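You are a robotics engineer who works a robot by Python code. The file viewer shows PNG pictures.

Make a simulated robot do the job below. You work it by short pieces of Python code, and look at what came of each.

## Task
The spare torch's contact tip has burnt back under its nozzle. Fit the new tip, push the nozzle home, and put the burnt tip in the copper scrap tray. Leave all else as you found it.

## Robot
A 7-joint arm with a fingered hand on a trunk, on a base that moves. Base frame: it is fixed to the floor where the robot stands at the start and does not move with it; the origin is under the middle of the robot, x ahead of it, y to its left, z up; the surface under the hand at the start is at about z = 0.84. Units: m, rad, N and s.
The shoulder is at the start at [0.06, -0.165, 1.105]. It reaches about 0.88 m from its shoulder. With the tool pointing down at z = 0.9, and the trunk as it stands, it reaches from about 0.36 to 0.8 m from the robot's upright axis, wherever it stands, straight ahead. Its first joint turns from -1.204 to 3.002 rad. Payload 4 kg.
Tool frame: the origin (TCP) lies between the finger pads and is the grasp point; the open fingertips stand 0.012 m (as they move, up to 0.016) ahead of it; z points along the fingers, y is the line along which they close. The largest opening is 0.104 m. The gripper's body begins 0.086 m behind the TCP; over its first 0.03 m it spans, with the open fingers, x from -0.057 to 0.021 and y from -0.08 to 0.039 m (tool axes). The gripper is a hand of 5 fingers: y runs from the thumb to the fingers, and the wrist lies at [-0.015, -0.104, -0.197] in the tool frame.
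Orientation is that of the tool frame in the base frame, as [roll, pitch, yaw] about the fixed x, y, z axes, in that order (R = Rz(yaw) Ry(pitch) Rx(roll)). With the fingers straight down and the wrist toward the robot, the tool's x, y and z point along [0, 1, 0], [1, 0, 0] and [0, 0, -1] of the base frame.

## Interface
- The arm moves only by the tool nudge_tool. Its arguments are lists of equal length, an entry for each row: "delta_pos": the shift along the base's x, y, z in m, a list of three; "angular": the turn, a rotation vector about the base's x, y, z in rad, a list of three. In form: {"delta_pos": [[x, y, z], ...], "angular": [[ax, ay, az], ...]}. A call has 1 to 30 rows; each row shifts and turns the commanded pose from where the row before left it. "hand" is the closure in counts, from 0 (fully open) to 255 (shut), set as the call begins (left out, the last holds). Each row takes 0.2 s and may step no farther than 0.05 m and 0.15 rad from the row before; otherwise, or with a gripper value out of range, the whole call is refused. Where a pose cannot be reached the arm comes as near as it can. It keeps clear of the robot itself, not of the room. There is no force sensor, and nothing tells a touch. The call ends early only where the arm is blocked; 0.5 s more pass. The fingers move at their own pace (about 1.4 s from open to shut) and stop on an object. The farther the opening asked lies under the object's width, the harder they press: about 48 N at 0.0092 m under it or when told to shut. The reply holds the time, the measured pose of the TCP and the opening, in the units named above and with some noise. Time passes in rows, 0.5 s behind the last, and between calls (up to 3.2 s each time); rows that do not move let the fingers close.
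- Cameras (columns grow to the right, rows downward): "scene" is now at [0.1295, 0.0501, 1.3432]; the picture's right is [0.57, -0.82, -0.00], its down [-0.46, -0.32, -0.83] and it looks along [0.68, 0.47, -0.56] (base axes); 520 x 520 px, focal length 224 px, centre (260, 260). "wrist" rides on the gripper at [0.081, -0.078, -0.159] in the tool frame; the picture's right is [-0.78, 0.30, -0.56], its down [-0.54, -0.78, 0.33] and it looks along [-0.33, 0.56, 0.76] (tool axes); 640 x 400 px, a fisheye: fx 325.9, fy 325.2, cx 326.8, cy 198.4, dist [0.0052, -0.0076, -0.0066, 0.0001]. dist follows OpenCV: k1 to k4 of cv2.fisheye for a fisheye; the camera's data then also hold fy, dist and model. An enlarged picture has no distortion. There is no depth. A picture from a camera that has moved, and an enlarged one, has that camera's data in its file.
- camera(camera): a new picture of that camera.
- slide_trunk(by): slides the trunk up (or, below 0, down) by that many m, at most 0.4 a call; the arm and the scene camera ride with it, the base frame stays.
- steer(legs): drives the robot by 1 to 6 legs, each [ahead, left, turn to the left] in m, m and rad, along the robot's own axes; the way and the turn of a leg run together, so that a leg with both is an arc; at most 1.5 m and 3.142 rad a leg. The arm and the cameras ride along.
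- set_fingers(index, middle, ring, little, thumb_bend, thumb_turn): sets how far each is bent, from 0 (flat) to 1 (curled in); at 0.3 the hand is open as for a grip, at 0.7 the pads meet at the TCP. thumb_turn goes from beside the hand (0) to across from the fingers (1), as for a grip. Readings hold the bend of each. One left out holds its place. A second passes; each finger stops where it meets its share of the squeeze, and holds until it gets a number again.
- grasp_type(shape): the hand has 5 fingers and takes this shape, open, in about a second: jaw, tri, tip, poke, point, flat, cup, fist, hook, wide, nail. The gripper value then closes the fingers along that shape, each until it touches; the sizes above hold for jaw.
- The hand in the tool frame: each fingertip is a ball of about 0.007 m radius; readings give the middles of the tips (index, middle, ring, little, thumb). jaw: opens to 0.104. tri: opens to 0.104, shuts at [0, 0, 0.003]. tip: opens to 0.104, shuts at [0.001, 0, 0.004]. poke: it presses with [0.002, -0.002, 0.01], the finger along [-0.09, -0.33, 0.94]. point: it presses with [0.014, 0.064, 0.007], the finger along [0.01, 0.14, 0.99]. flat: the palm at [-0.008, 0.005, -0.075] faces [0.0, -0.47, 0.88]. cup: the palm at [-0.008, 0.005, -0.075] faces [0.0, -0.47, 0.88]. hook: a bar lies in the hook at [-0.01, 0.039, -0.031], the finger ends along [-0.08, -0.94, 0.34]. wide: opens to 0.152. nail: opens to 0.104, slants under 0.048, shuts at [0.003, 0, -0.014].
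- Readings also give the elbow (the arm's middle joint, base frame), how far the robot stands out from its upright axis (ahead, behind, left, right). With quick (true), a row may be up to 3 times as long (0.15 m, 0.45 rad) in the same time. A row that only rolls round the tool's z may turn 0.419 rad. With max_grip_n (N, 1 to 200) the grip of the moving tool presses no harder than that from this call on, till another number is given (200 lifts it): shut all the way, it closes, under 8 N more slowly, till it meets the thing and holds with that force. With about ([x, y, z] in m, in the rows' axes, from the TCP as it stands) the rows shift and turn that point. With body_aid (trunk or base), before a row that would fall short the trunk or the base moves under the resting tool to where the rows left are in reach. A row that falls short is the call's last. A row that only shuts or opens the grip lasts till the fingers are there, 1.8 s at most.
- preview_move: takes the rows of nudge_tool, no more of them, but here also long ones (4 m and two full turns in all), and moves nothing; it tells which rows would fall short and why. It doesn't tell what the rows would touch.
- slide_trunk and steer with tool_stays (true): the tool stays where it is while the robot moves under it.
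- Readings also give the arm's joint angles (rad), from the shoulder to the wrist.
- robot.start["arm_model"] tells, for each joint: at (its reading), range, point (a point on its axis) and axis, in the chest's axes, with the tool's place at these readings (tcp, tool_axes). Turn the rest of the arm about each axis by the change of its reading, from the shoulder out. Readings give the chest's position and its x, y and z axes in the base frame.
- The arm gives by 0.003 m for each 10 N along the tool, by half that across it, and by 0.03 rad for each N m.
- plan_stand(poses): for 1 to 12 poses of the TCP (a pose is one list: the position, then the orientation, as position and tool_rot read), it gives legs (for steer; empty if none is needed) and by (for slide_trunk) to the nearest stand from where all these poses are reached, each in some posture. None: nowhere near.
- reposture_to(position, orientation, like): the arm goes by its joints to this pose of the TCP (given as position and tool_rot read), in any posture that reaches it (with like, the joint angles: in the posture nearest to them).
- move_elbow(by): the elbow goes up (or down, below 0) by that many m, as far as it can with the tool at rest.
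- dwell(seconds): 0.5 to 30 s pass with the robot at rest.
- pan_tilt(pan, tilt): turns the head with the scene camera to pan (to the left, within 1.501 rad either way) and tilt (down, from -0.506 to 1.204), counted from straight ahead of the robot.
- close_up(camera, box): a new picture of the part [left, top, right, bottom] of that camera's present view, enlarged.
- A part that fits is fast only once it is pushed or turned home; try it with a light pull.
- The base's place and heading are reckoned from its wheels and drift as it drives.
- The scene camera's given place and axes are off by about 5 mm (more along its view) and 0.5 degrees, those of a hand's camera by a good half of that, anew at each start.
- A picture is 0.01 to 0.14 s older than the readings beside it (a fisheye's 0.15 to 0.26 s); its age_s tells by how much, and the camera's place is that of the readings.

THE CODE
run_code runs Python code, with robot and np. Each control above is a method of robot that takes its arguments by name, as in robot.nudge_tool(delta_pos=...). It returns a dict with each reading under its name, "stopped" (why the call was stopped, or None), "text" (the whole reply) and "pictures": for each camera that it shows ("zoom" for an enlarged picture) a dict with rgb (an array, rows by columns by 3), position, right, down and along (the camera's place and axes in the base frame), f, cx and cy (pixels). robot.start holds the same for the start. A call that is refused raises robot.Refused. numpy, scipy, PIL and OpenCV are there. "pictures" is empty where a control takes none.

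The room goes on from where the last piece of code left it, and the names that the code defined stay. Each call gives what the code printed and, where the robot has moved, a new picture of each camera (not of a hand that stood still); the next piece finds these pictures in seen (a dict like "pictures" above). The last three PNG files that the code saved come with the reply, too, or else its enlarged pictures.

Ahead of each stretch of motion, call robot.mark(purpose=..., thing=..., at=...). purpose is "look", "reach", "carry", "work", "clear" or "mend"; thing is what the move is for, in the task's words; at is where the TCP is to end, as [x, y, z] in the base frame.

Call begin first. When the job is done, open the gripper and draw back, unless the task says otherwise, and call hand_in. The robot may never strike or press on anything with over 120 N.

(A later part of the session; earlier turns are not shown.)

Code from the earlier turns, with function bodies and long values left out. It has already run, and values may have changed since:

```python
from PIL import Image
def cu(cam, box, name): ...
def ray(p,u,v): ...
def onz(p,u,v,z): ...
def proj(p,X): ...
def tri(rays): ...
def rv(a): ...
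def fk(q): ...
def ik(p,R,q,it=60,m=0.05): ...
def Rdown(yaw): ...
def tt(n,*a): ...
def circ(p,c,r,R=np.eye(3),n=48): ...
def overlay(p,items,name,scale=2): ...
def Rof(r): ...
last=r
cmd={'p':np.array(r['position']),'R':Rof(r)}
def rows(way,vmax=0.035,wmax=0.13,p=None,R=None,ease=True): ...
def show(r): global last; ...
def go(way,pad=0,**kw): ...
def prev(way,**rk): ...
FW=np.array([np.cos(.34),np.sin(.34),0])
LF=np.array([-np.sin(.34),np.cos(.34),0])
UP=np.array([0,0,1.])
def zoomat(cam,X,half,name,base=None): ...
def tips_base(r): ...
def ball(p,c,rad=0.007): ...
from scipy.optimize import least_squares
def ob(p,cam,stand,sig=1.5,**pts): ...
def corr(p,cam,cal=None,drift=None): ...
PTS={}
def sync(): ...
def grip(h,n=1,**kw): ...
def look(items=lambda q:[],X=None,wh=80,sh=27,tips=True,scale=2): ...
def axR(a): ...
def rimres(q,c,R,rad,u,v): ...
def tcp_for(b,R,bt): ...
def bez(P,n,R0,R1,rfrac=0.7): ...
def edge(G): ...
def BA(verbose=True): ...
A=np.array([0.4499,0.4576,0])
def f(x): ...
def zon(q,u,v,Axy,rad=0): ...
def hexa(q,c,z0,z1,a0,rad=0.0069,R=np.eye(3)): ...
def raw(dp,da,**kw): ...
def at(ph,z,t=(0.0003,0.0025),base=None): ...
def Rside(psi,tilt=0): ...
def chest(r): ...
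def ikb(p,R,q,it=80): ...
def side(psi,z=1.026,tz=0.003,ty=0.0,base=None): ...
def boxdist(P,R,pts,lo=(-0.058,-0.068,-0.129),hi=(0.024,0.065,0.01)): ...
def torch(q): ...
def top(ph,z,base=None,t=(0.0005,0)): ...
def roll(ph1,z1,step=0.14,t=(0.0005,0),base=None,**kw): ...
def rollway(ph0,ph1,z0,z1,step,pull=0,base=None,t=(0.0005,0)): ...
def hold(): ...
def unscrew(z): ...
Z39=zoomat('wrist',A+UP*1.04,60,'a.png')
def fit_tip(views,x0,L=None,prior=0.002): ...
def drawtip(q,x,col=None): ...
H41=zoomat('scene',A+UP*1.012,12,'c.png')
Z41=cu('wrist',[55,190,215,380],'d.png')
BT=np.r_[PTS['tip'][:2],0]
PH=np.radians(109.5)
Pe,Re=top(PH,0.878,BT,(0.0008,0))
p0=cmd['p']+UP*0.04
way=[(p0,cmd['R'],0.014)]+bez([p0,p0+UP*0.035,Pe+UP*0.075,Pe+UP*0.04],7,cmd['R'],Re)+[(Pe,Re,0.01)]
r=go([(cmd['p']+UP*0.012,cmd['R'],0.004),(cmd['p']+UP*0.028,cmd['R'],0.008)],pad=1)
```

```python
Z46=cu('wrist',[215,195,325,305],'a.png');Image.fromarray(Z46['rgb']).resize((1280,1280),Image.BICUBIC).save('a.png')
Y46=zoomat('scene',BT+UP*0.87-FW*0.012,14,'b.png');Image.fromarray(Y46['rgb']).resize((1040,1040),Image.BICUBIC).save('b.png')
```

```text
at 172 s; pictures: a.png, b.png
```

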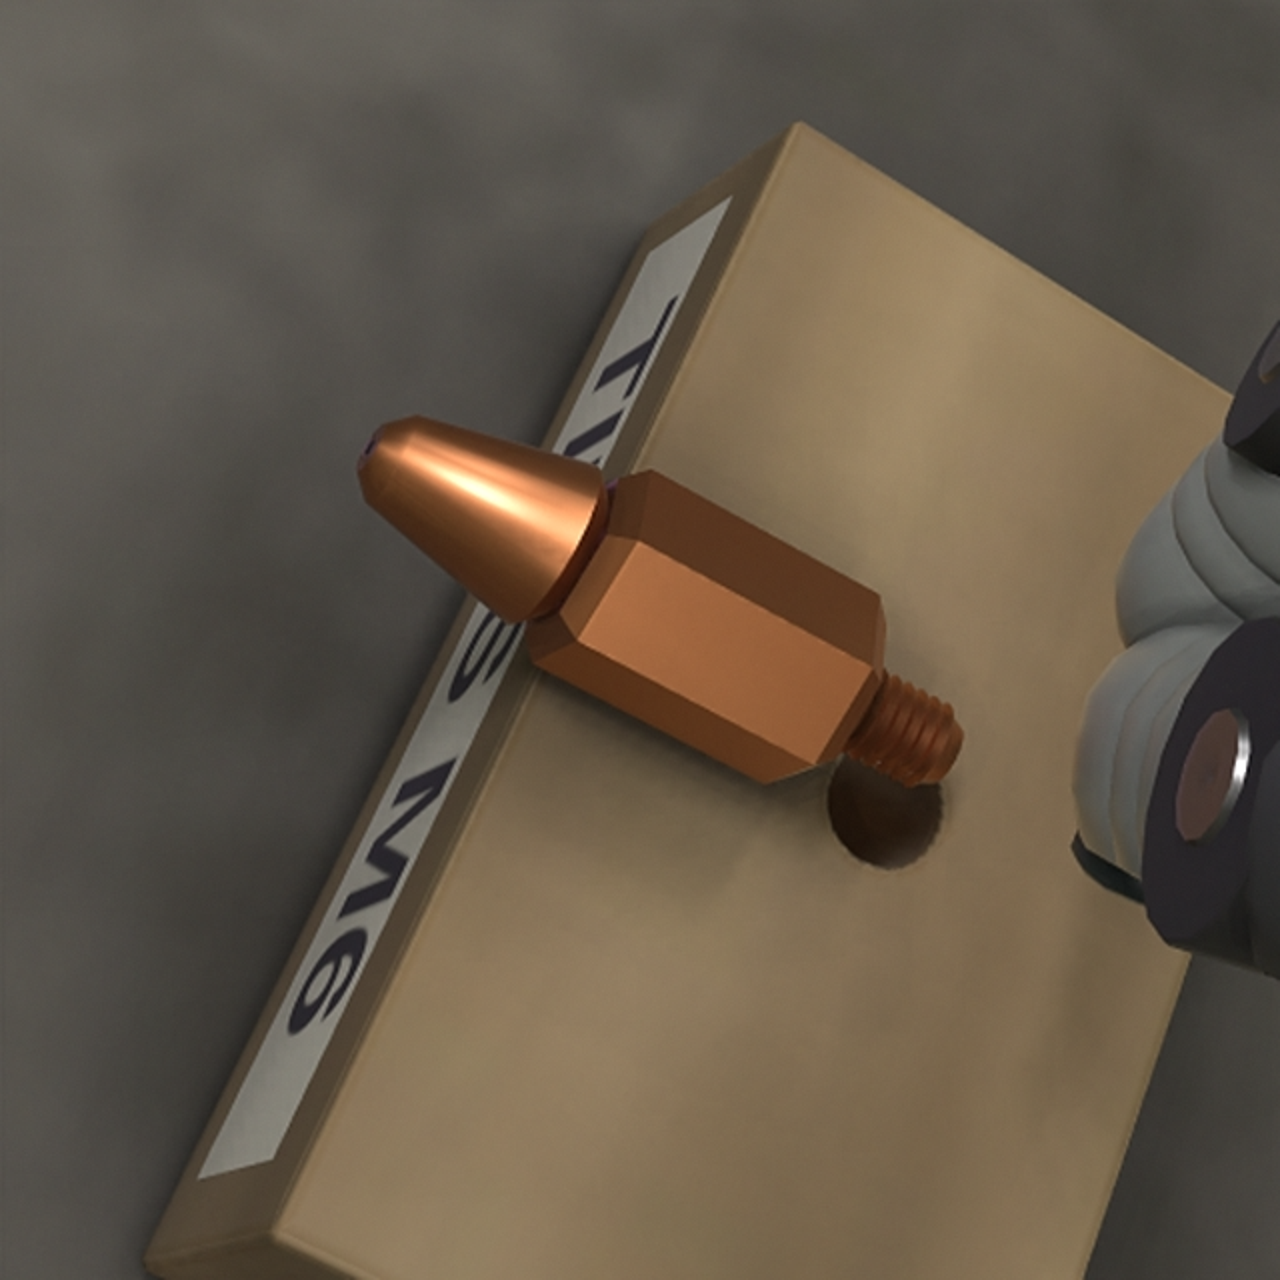

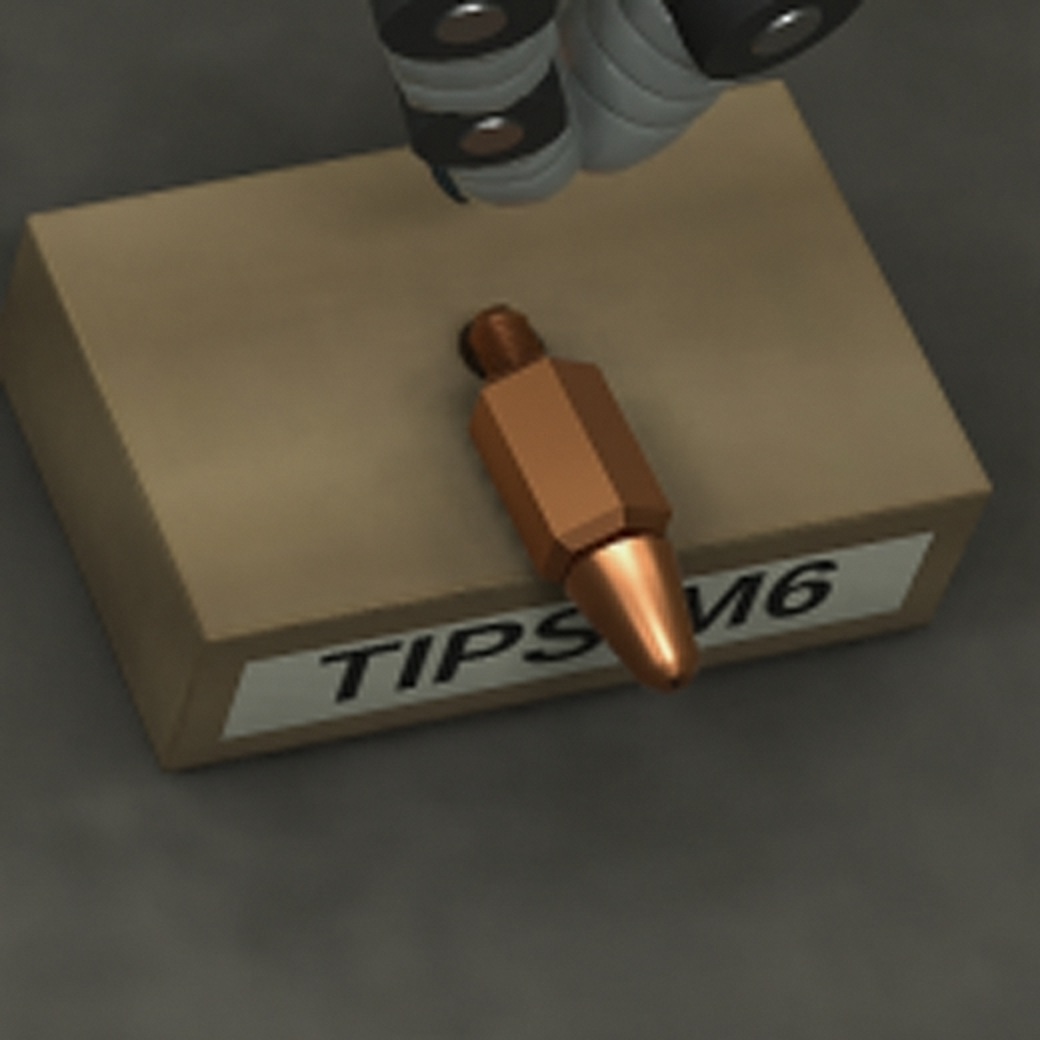

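```python
def fit_tip2(views,c0,R0,L=0.008,offsd=0.0007,quiet=False):
    """R0: z along stub->nose, corner k at angle 60k from R0 x. views: (q,[(k,top,u,v)],[rim pts],[(h,u,v) axis pts],w)"""
    def f(x):
        R=rv(x[3:6])@R0;o=[]
        for i,(q,cs,rim,axp,w) in enumerate(views):
            c=x[:3]+(x[6:9] if i else 0)
            for k,tp,u,v in cs:
                a=k*np.pi/3
                o+=list(w*(proj(q,c+R@np.array([0.00693*np.cos(a),0.00693*np.sin(a),0.0168*tp]))-np.array([u,v])/2))
            for u,v in rim: o.append(w*rimres(q,c-R[:,2]*L,R,0.0028,u/2,v/2))
            for h,u,v in axp: o+=list(w*(proj(q,c+R[:,2]*h)-np.array([u,v])/2))
        return o+list(x[6:9]/offsd)
    s=least_squares(f,np.r_[c0,np.zeros(6)],x_scale=[.001]*3+[.03]*3+[.001]*3)
    C=np.sqrt(np.diag(np.linalg.inv(s.jac.T@s.jac)));R=rv(s.x[3:6])@R0
    print('c',s.x[:3],'axis',R[:,2],'x',R[:,0],'off',s.x[6:9],'sd',C[:6]);print('res',np.round(s.fun,1))
    return s.x[:3],R
def drawtip2(q,c,R): return hexa(q,c,0,0.0168,0,0.00693,R)+[circ(q,c-R[:,2]*0.008,0.0028,R),circ(q,c+R[:,2]*0.033,0.0015,R)]
z=-FW;x=LF;R0=np.c_[x,np.cross(z,x),z];print(R0)
qw,qs=corr(Z46,'w'),corr(Y46,'s')
# y of R0 is down, so the upper corners are k=-1 (left) and k=-2 (right)
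c,Rl=fit_tip2([(qw,[(-1,1,639,541),(-2,1,578,640),(-1,0,875,668),(-2,0,811,764),(0,1,651,470),(3,1,534,662),(0,0,881,595),(3,0,765,782)],[],[],1),
  (qs,[(-1,0,483,388),(-2,0,549,357),(-1,1,553,537),(-2,1,623,505),(3,0,600,367),(3,1,669,513),(0,0,470,428),(0,1,540,578)],[],[],0.7)],BT+UP*0.871-FW*0.006,R0)
overlay(qw,drawtip2(qw,c,Rl),'a.png')
print('block top corner',tri([ray(qw,799/2,122/2),ray(qs,207/2,640/2)]),tri([ray(qw,273/2,1233/2),ray(qs,991/2,489/2)]))
print(last['position'],cmd['p'])
```

```text
[[-0.3335  0.     -0.9428]
 [ 0.9428  0.     -0.3335]
 [ 0.     -1.     -0.    ]]
c [0.4889 0.2615 0.8683] axis [-0.9342 -0.3565 -0.0115] x [-0.3441  0.8924  0.2918] off [0.0009 0.0008 0.0003] sd [0.0001 0.0003 0.0006 0.0106 0.0094 0.0044]
res [  1.9  -5.9   4.7  -3.8  -1.2  -6.9   4.9  -4.   -3.8   3.2   0.4   7.8
  -7.1   2.2   0.    7.8   9.5  -6.8   7.5   3.5  10.   -7.4   6.8   3.1
 -10.4  12.4  -9.5  12.4  -6.9  -7.7  -6.8  -8.8   1.3   1.2   0.4]
block top corner (array([0.4614, 0.2909, 0.865 ]), [np.float64(0.0002344840291647967), np.float64(0.00023448402916497957)]) (array([0.4878, 0.2165, 0.866 ]), [np.float64(0.0003352652571189675), np.float64(0.000335265257119039)])
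[0.4991, 0.2638, 0.907] [0.4995 0.2626 0.9072]
at 172 s; pictures: a.png
```

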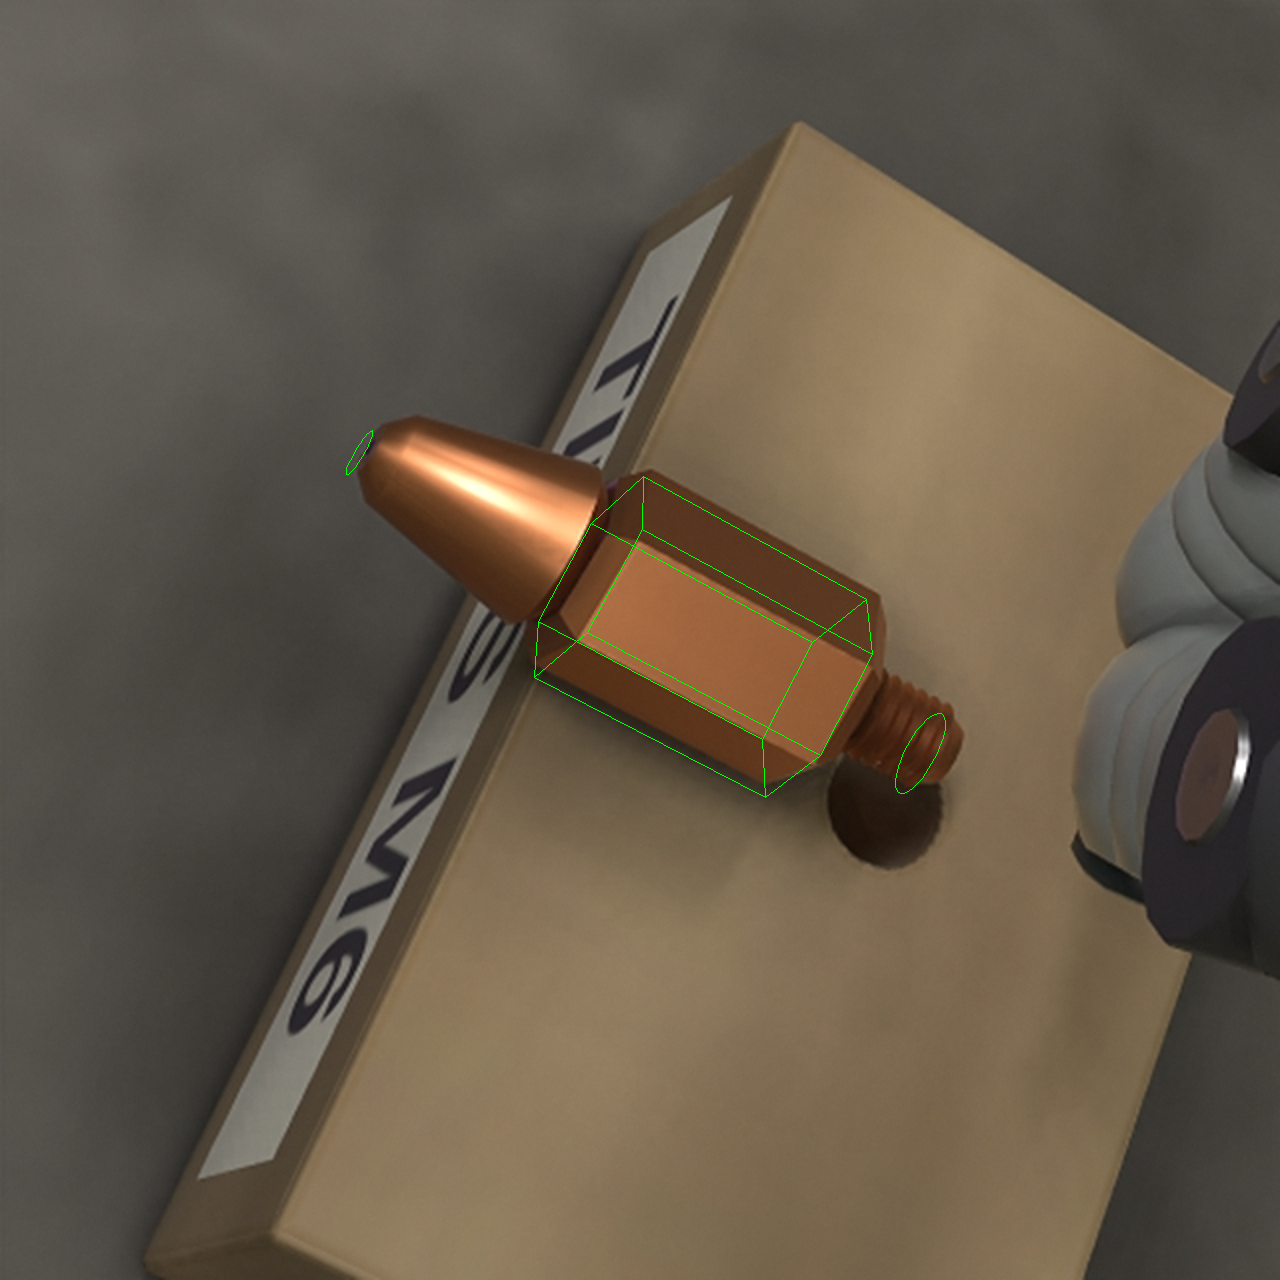

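```python
R0=np.c_[UP,np.cross(-FW,UP),-FW]
c,Rl=fit_tip2([(qw,[(0,1,639,541),(-1,1,578,640),(0,0,875,668),(-1,0,811,764),(1,1,651,470),(-2,1,534,662),(1,0,881,595),(-2,0,765,782)],[],[],1),
  (qs,[(1,0,483,388),(0,0,549,357),(1,1,553,537),(0,1,623,505),(-1,0,600,367),(-1,1,669,513),(2,0,470,428),(2,1,540,578)],[],[],0.7)],BT+UP*0.871-FW*0.006,R0)
overlay(qw,drawtip2(qw,c,Rl),'a.png');overlay(qs,drawtip2(qs,c,Rl),'b.png')
```

```text
c [0.4883 0.261  0.8709] axis [-0.9341 -0.3568 -0.0099] x [-0.006  -0.0121  0.9999] off [ 0.0007 -0.0002  0.0005] sd [0.0001 0.0003 0.0006 0.0108 0.0087 0.0048]
res [-0.1 -0.2 -0.5  0.4 -1.3 -0.4  0.9  0.6  1.6 -1.  -0.2  0.6 -0.  -0.9
 -0.2  1.  -0.1  0.5  0.2  0.3  0.4  0.  -0.3  0.1  0.  -0.3  1.4 -0.
 -1.   0.4 -0.8 -0.6  1.  -0.3  0.7]
at 172 s; pictures: a.png, b.png
```

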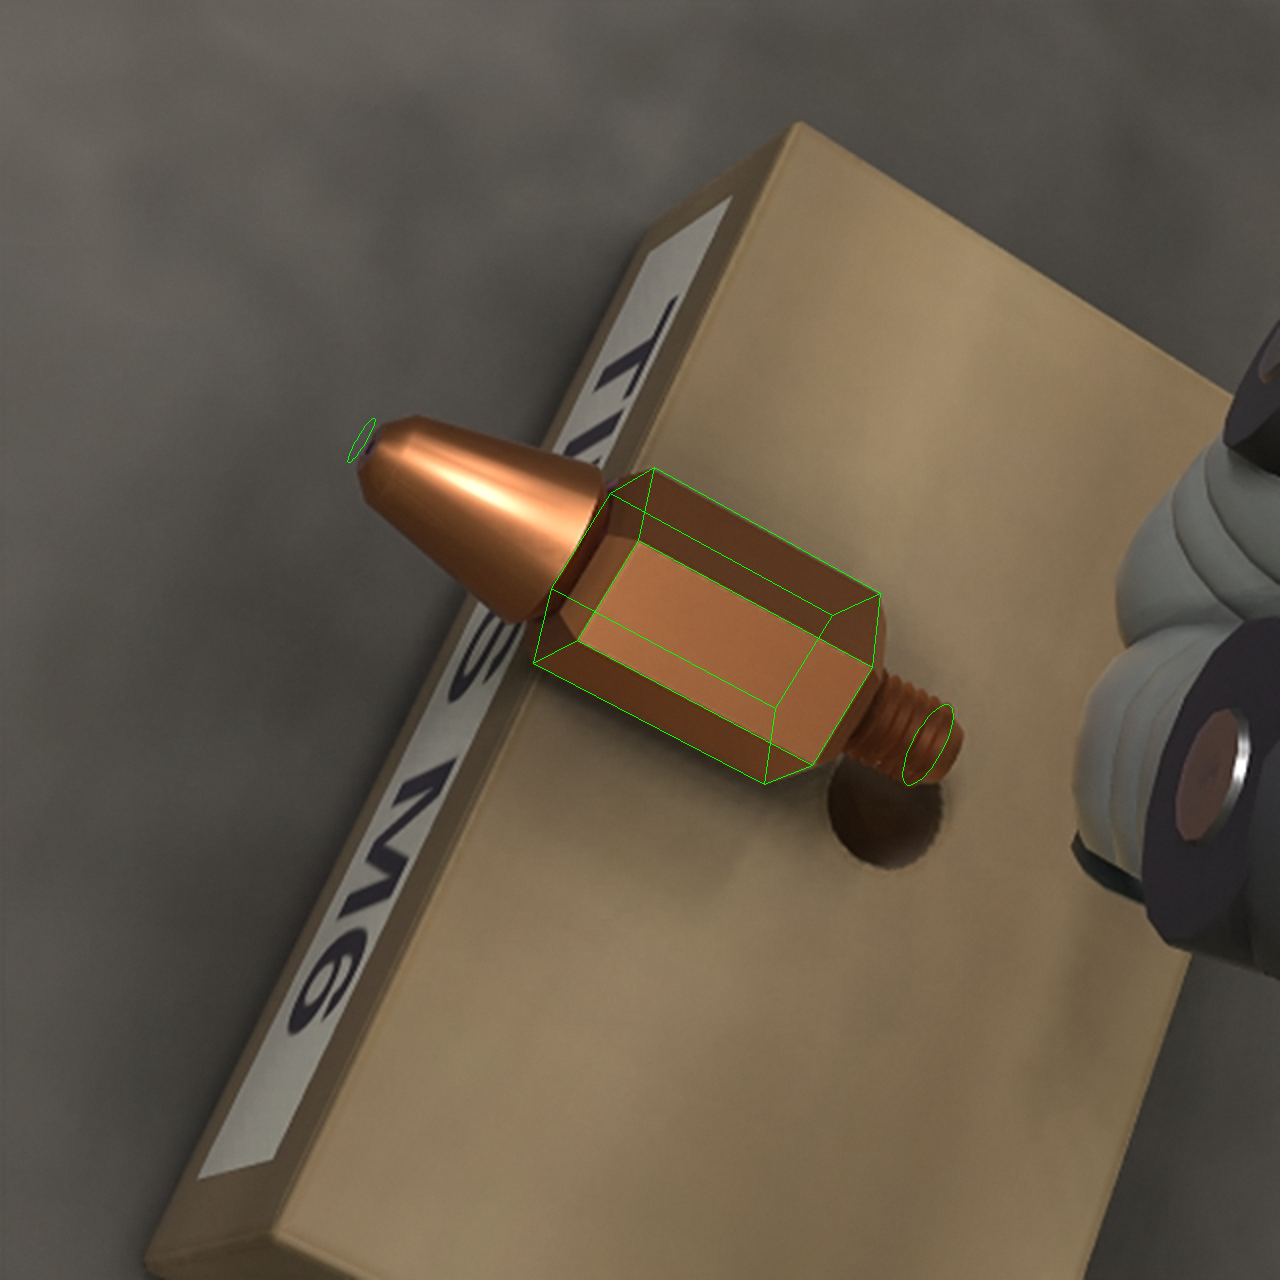

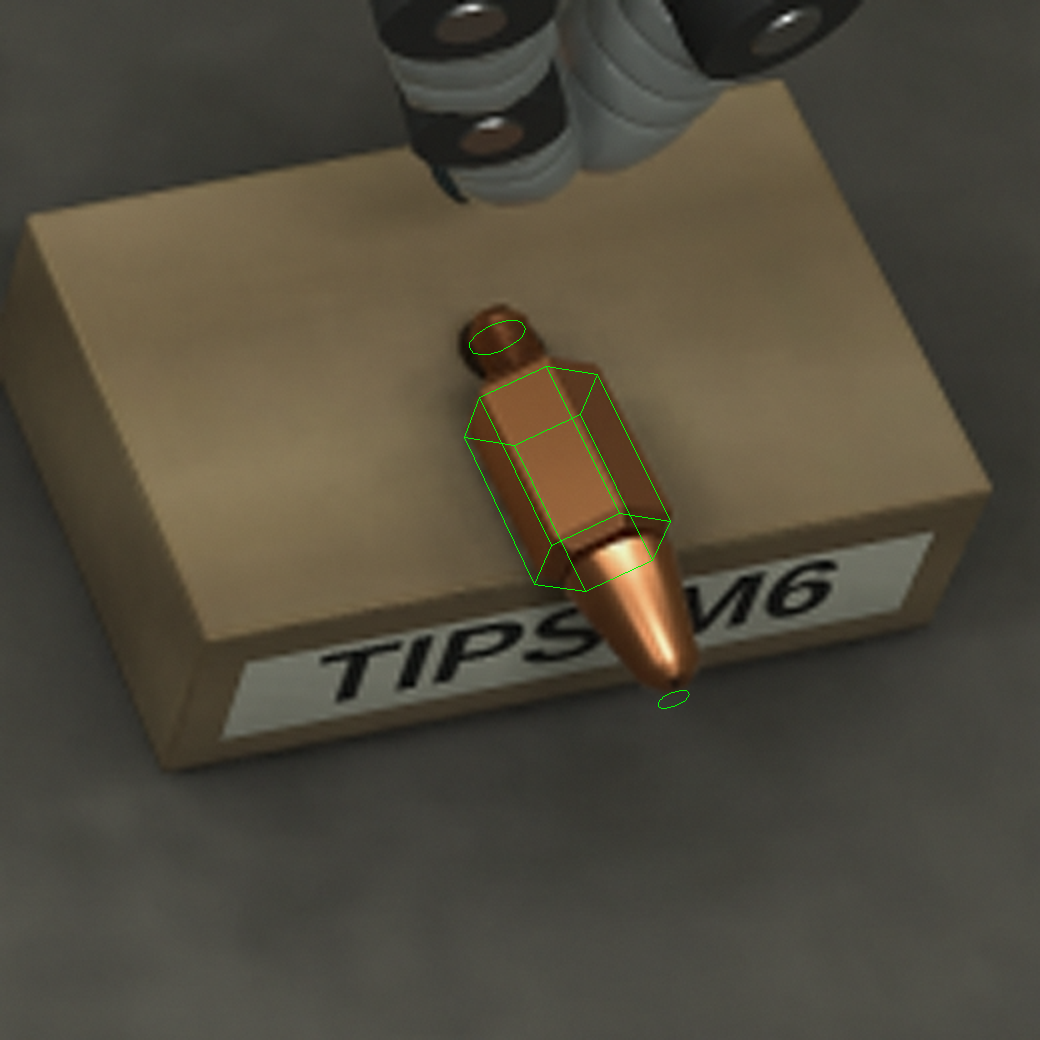

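```python
G=c+Rl[:,2]*0.0095;G[2]=0
PH=np.arctan2(-Rl[0,2],Rl[1,2]);print(np.degrees(PH),G)
Pe,Re=top(PH,0.8748,G,(0.0005,0))
Pe=Pe-np.array([0,0.0008,-0.0007])
robot.mark(purpose='mend',thing='new tip',at=Pe.tolist())
r=go([(Pe+UP*0.024,Re,0.005),(Pe+UP*0.006,Re,0.006),(Pe,Re,0.003)],hand=178,pad=2);print(r['fingertips'])
Z47,Y47=look(lambda q:drawtip2(q,c,Rl),X=G+UP*0.873,wh=55,sh=18)
```

```text
110.90318840292649 [0.4794 0.2576 0.    ]
t 174.7 stop None pos [0.4805 0.2588 0.8756] err [0.0006 0.0018 0.0001] yaw 1.929 rerr [ 0.0017  0.0028 -0.0062] w 0.0327
  q [1.269, 1.216, -1.667, 1.574, 2.161, -1.054, -1.524] elbow [0.295, -0.0101, 1.1926] bend [0.58, 0.93, 0.95, 0.96, 0.57, 1.0]
[[0.0004, 0.0209, 0.0041], [-0.0084, -0.0042, -0.0472], [-0.0247, -0.0072, -0.0563], [-0.036, -0.0071, -0.0621], [0.0005, -0.0238, 0.0024]]
at 175 s; pictures: scene, wrist, a.png, b.png
```

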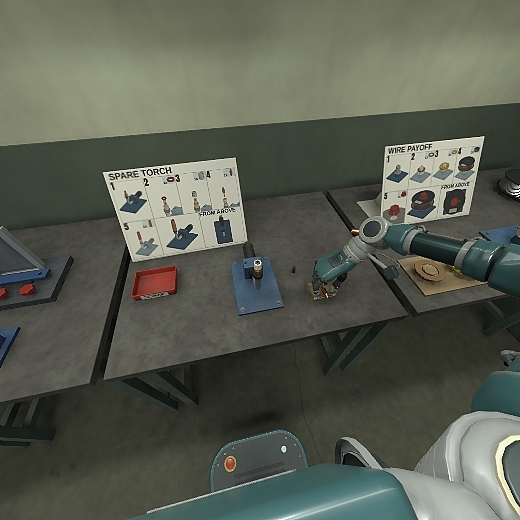

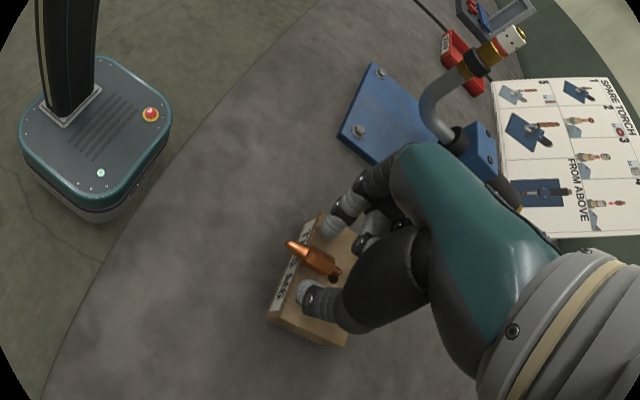

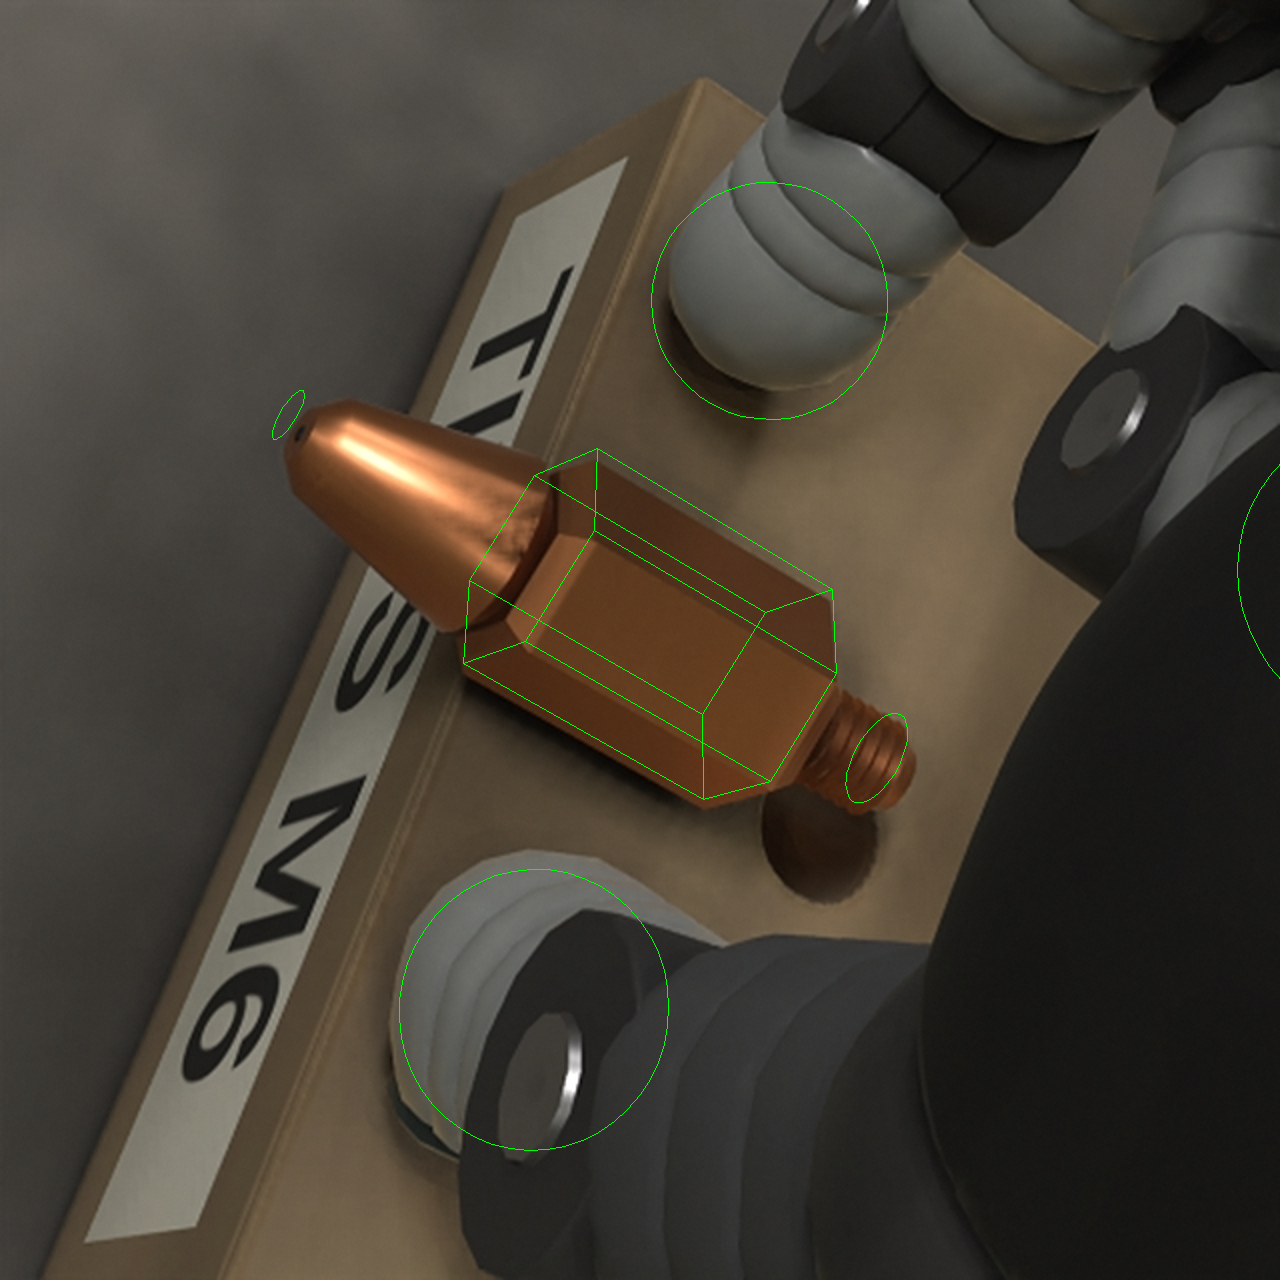

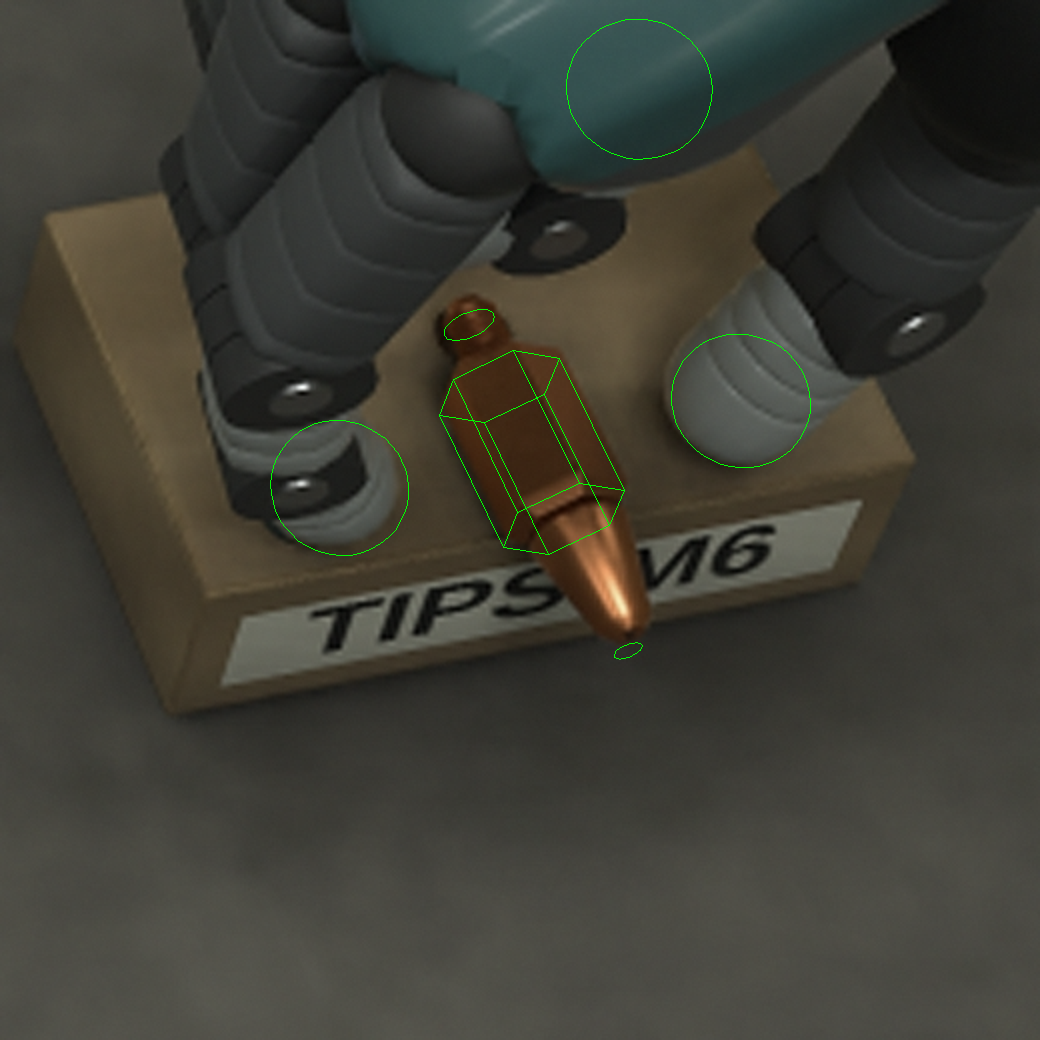

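```python
r=go([(cmd['p']-UP*0.0015,cmd['R'])])
r=grip(255,n=6,max_grip_n=6)
Z48,Y48=look(lambda q:drawtip2(q,c,Rl),X=G+UP*0.873,wh=55,sh=18,tips=False)
```

```text
t 175.4 stop None pos [0.4805 0.2568 0.8775] err [ 0.0006 -0.0002  0.0035] yaw 1.927 rerr [ 0.0043  0.0016 -0.0082] w 0.0279
  q [1.269, 1.218, -1.665, 1.573, 2.162, -1.054, -1.525] elbow [0.2907, -0.011, 1.1968] bend [0.57, 0.93, 0.95, 0.96, 0.59, 1.0]
t 177.1 stop None pos [0.4799 0.2597 0.8782] err [0.     0.0027 0.0042] yaw 1.929 rerr [ 0.0069  0.0005 -0.0062] w 0.0048
  q [1.267, 1.216, -1.663, 1.573, 2.168, -1.054, -1.529] elbow [0.2908, -0.0127, 1.1945] bend [0.64, 0.95, 0.97, 0.98, 0.68, 1.0]
  tips [[0.0007, 0.0115, 0.0057], [-0.0076, -0.0037, -0.0507], [-0.0246, -0.007, -0.0587], [-0.0357, -0.0074, -0.0656], [0.0003, -0.0104, 0.0033]]
at 177 s; pictures: scene, wrist, a.png, b.png
```

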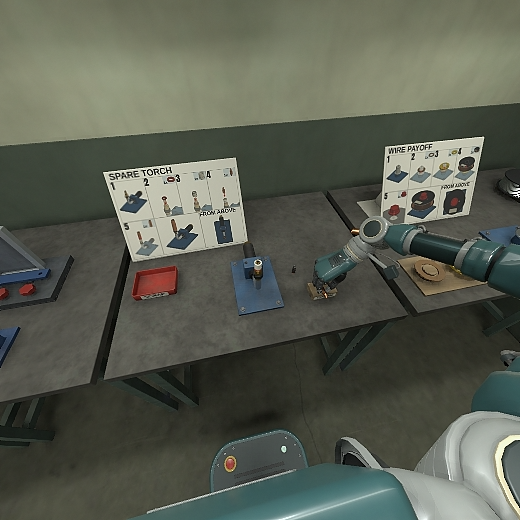

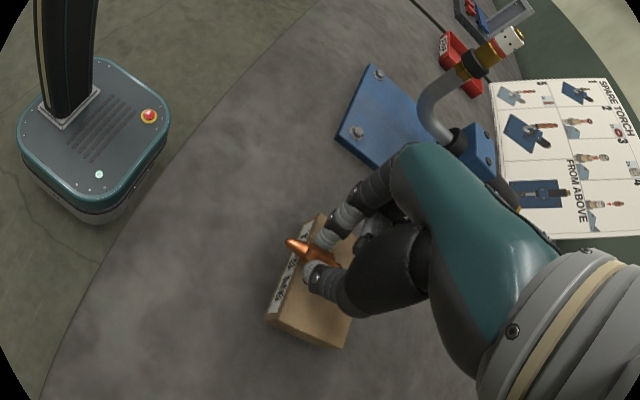

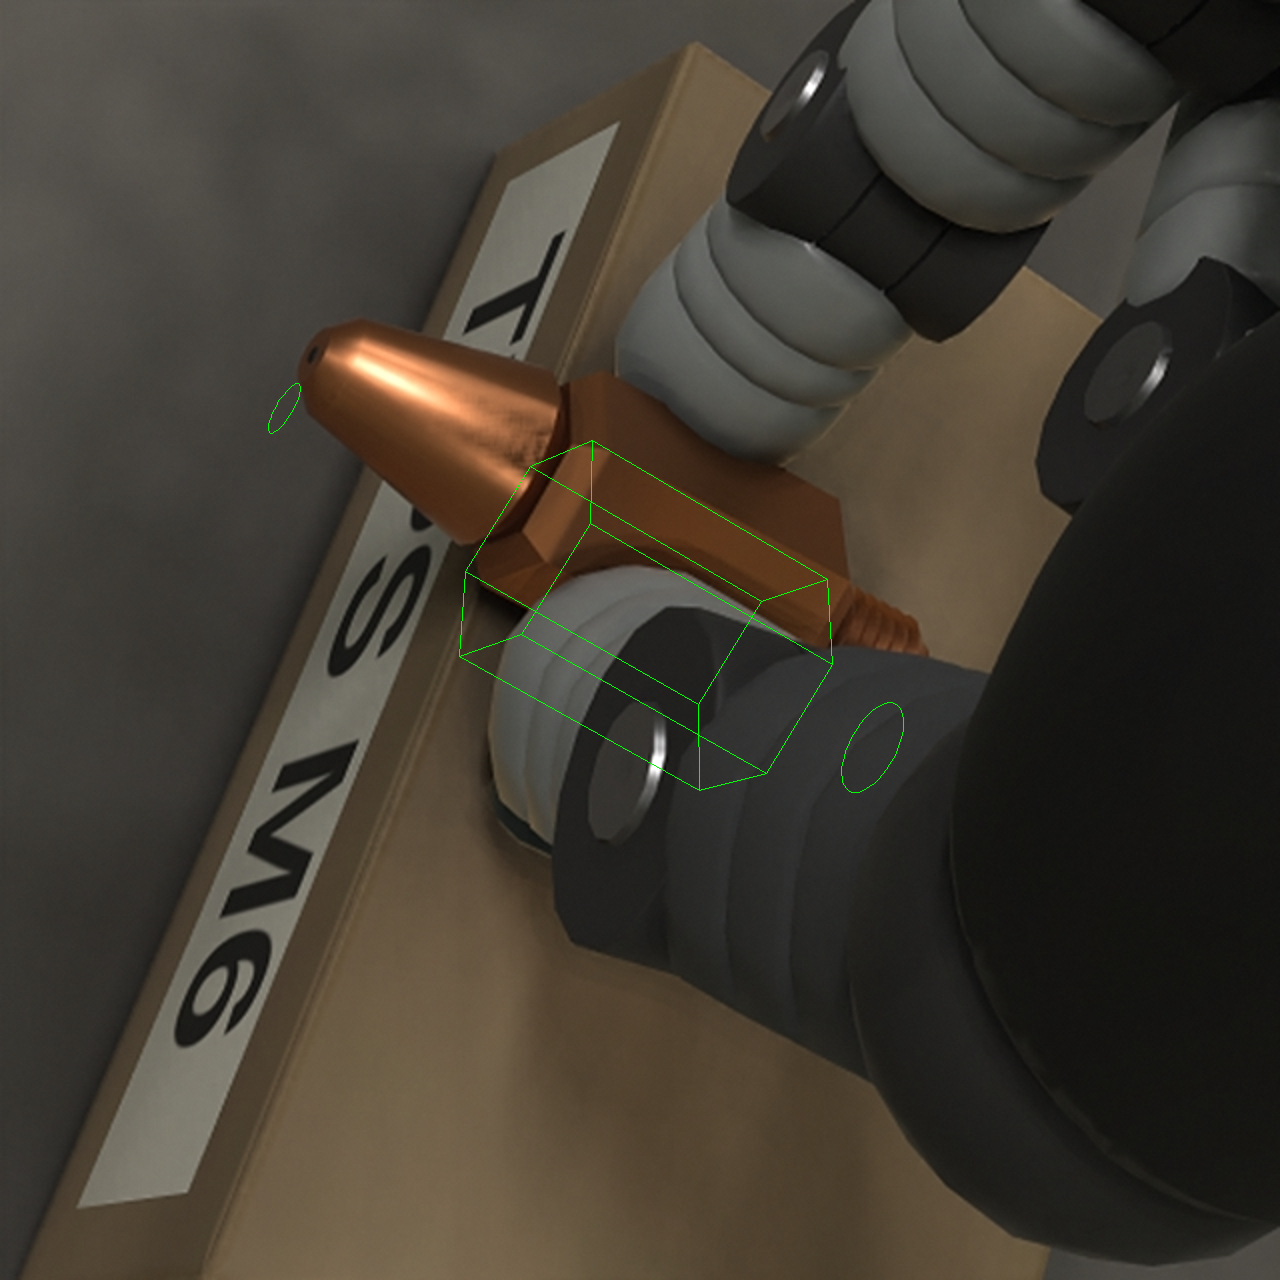

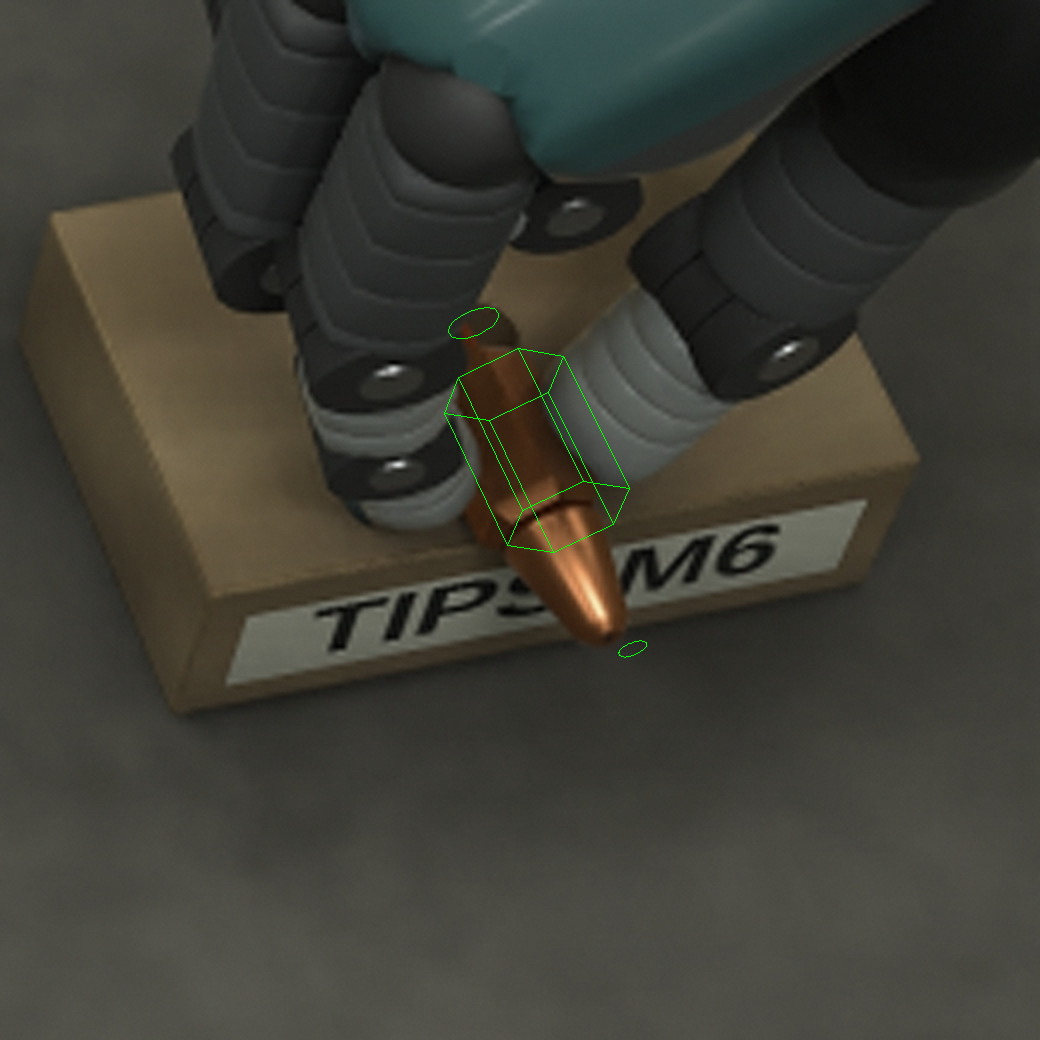

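```python
r=robot.dwell(seconds=1.0);show(r);print(r['fingertips'])
Z49=cu('wrist',[265,205,375,315],'c.png')
r=go([(cmd['p']+UP*0.010,cmd['R'],0.002)],pad=2);print(r['fingertips'])
Z50=cu('wrist',[265,205,375,315],'a.png');Image.fromarray(Z50['rgb']).resize((1280,1280),Image.BICUBIC).save('a.png')
Y50=zoomat('scene',cmd['p']-UP*0.005,18,'b.png');Image.fromarray(Y50['rgb']).resize((1040,1040),Image.BICUBIC).save('b.png')
```

```text
t 178.1 stop None pos [0.4799 0.2596 0.8783] err [0.     0.0026 0.0043] yaw 1.929 rerr [ 0.0069  0.0005 -0.0062] w 0.0041
  q [1.267, 1.216, -1.665, 1.573, 2.166, -1.054, -1.527] elbow [0.2908, -0.0127, 1.1945] bend [0.64, 0.99, 1.0, 1.0, 0.68, 1.0]
[[0.0007, 0.0115, 0.0057], [-0.0079, -0.0029, -0.0562], [-0.0244, -0.0063, -0.0614], [-0.0366, -0.0056, -0.0693], [0.0003, -0.0104, 0.0033]]
t 179.7 stop None pos [0.4799 0.2579 0.8852] err [0.     0.0009 0.0012] yaw 1.928 rerr [ 0.0006  0.0002 -0.0072] w 0.0036
  q [1.279, 1.225, -1.658, 1.588, 2.154, -1.068, -1.506] elbow [0.2896, -0.0146, 1.1998] bend [0.7, 0.99, 1.0, 1.0, 0.68, 1.0]
[[0.0022, 0.0062, 0.0034], [-0.0079, -0.0029, -0.0562], [-0.0255, -0.0046, -0.0633], [-0.0366, -0.0056, -0.0693], [0.0014, -0.0063, 0.0018]]
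at 180 s; pictures: scene, wrist, c.png, a.png, b.png
```

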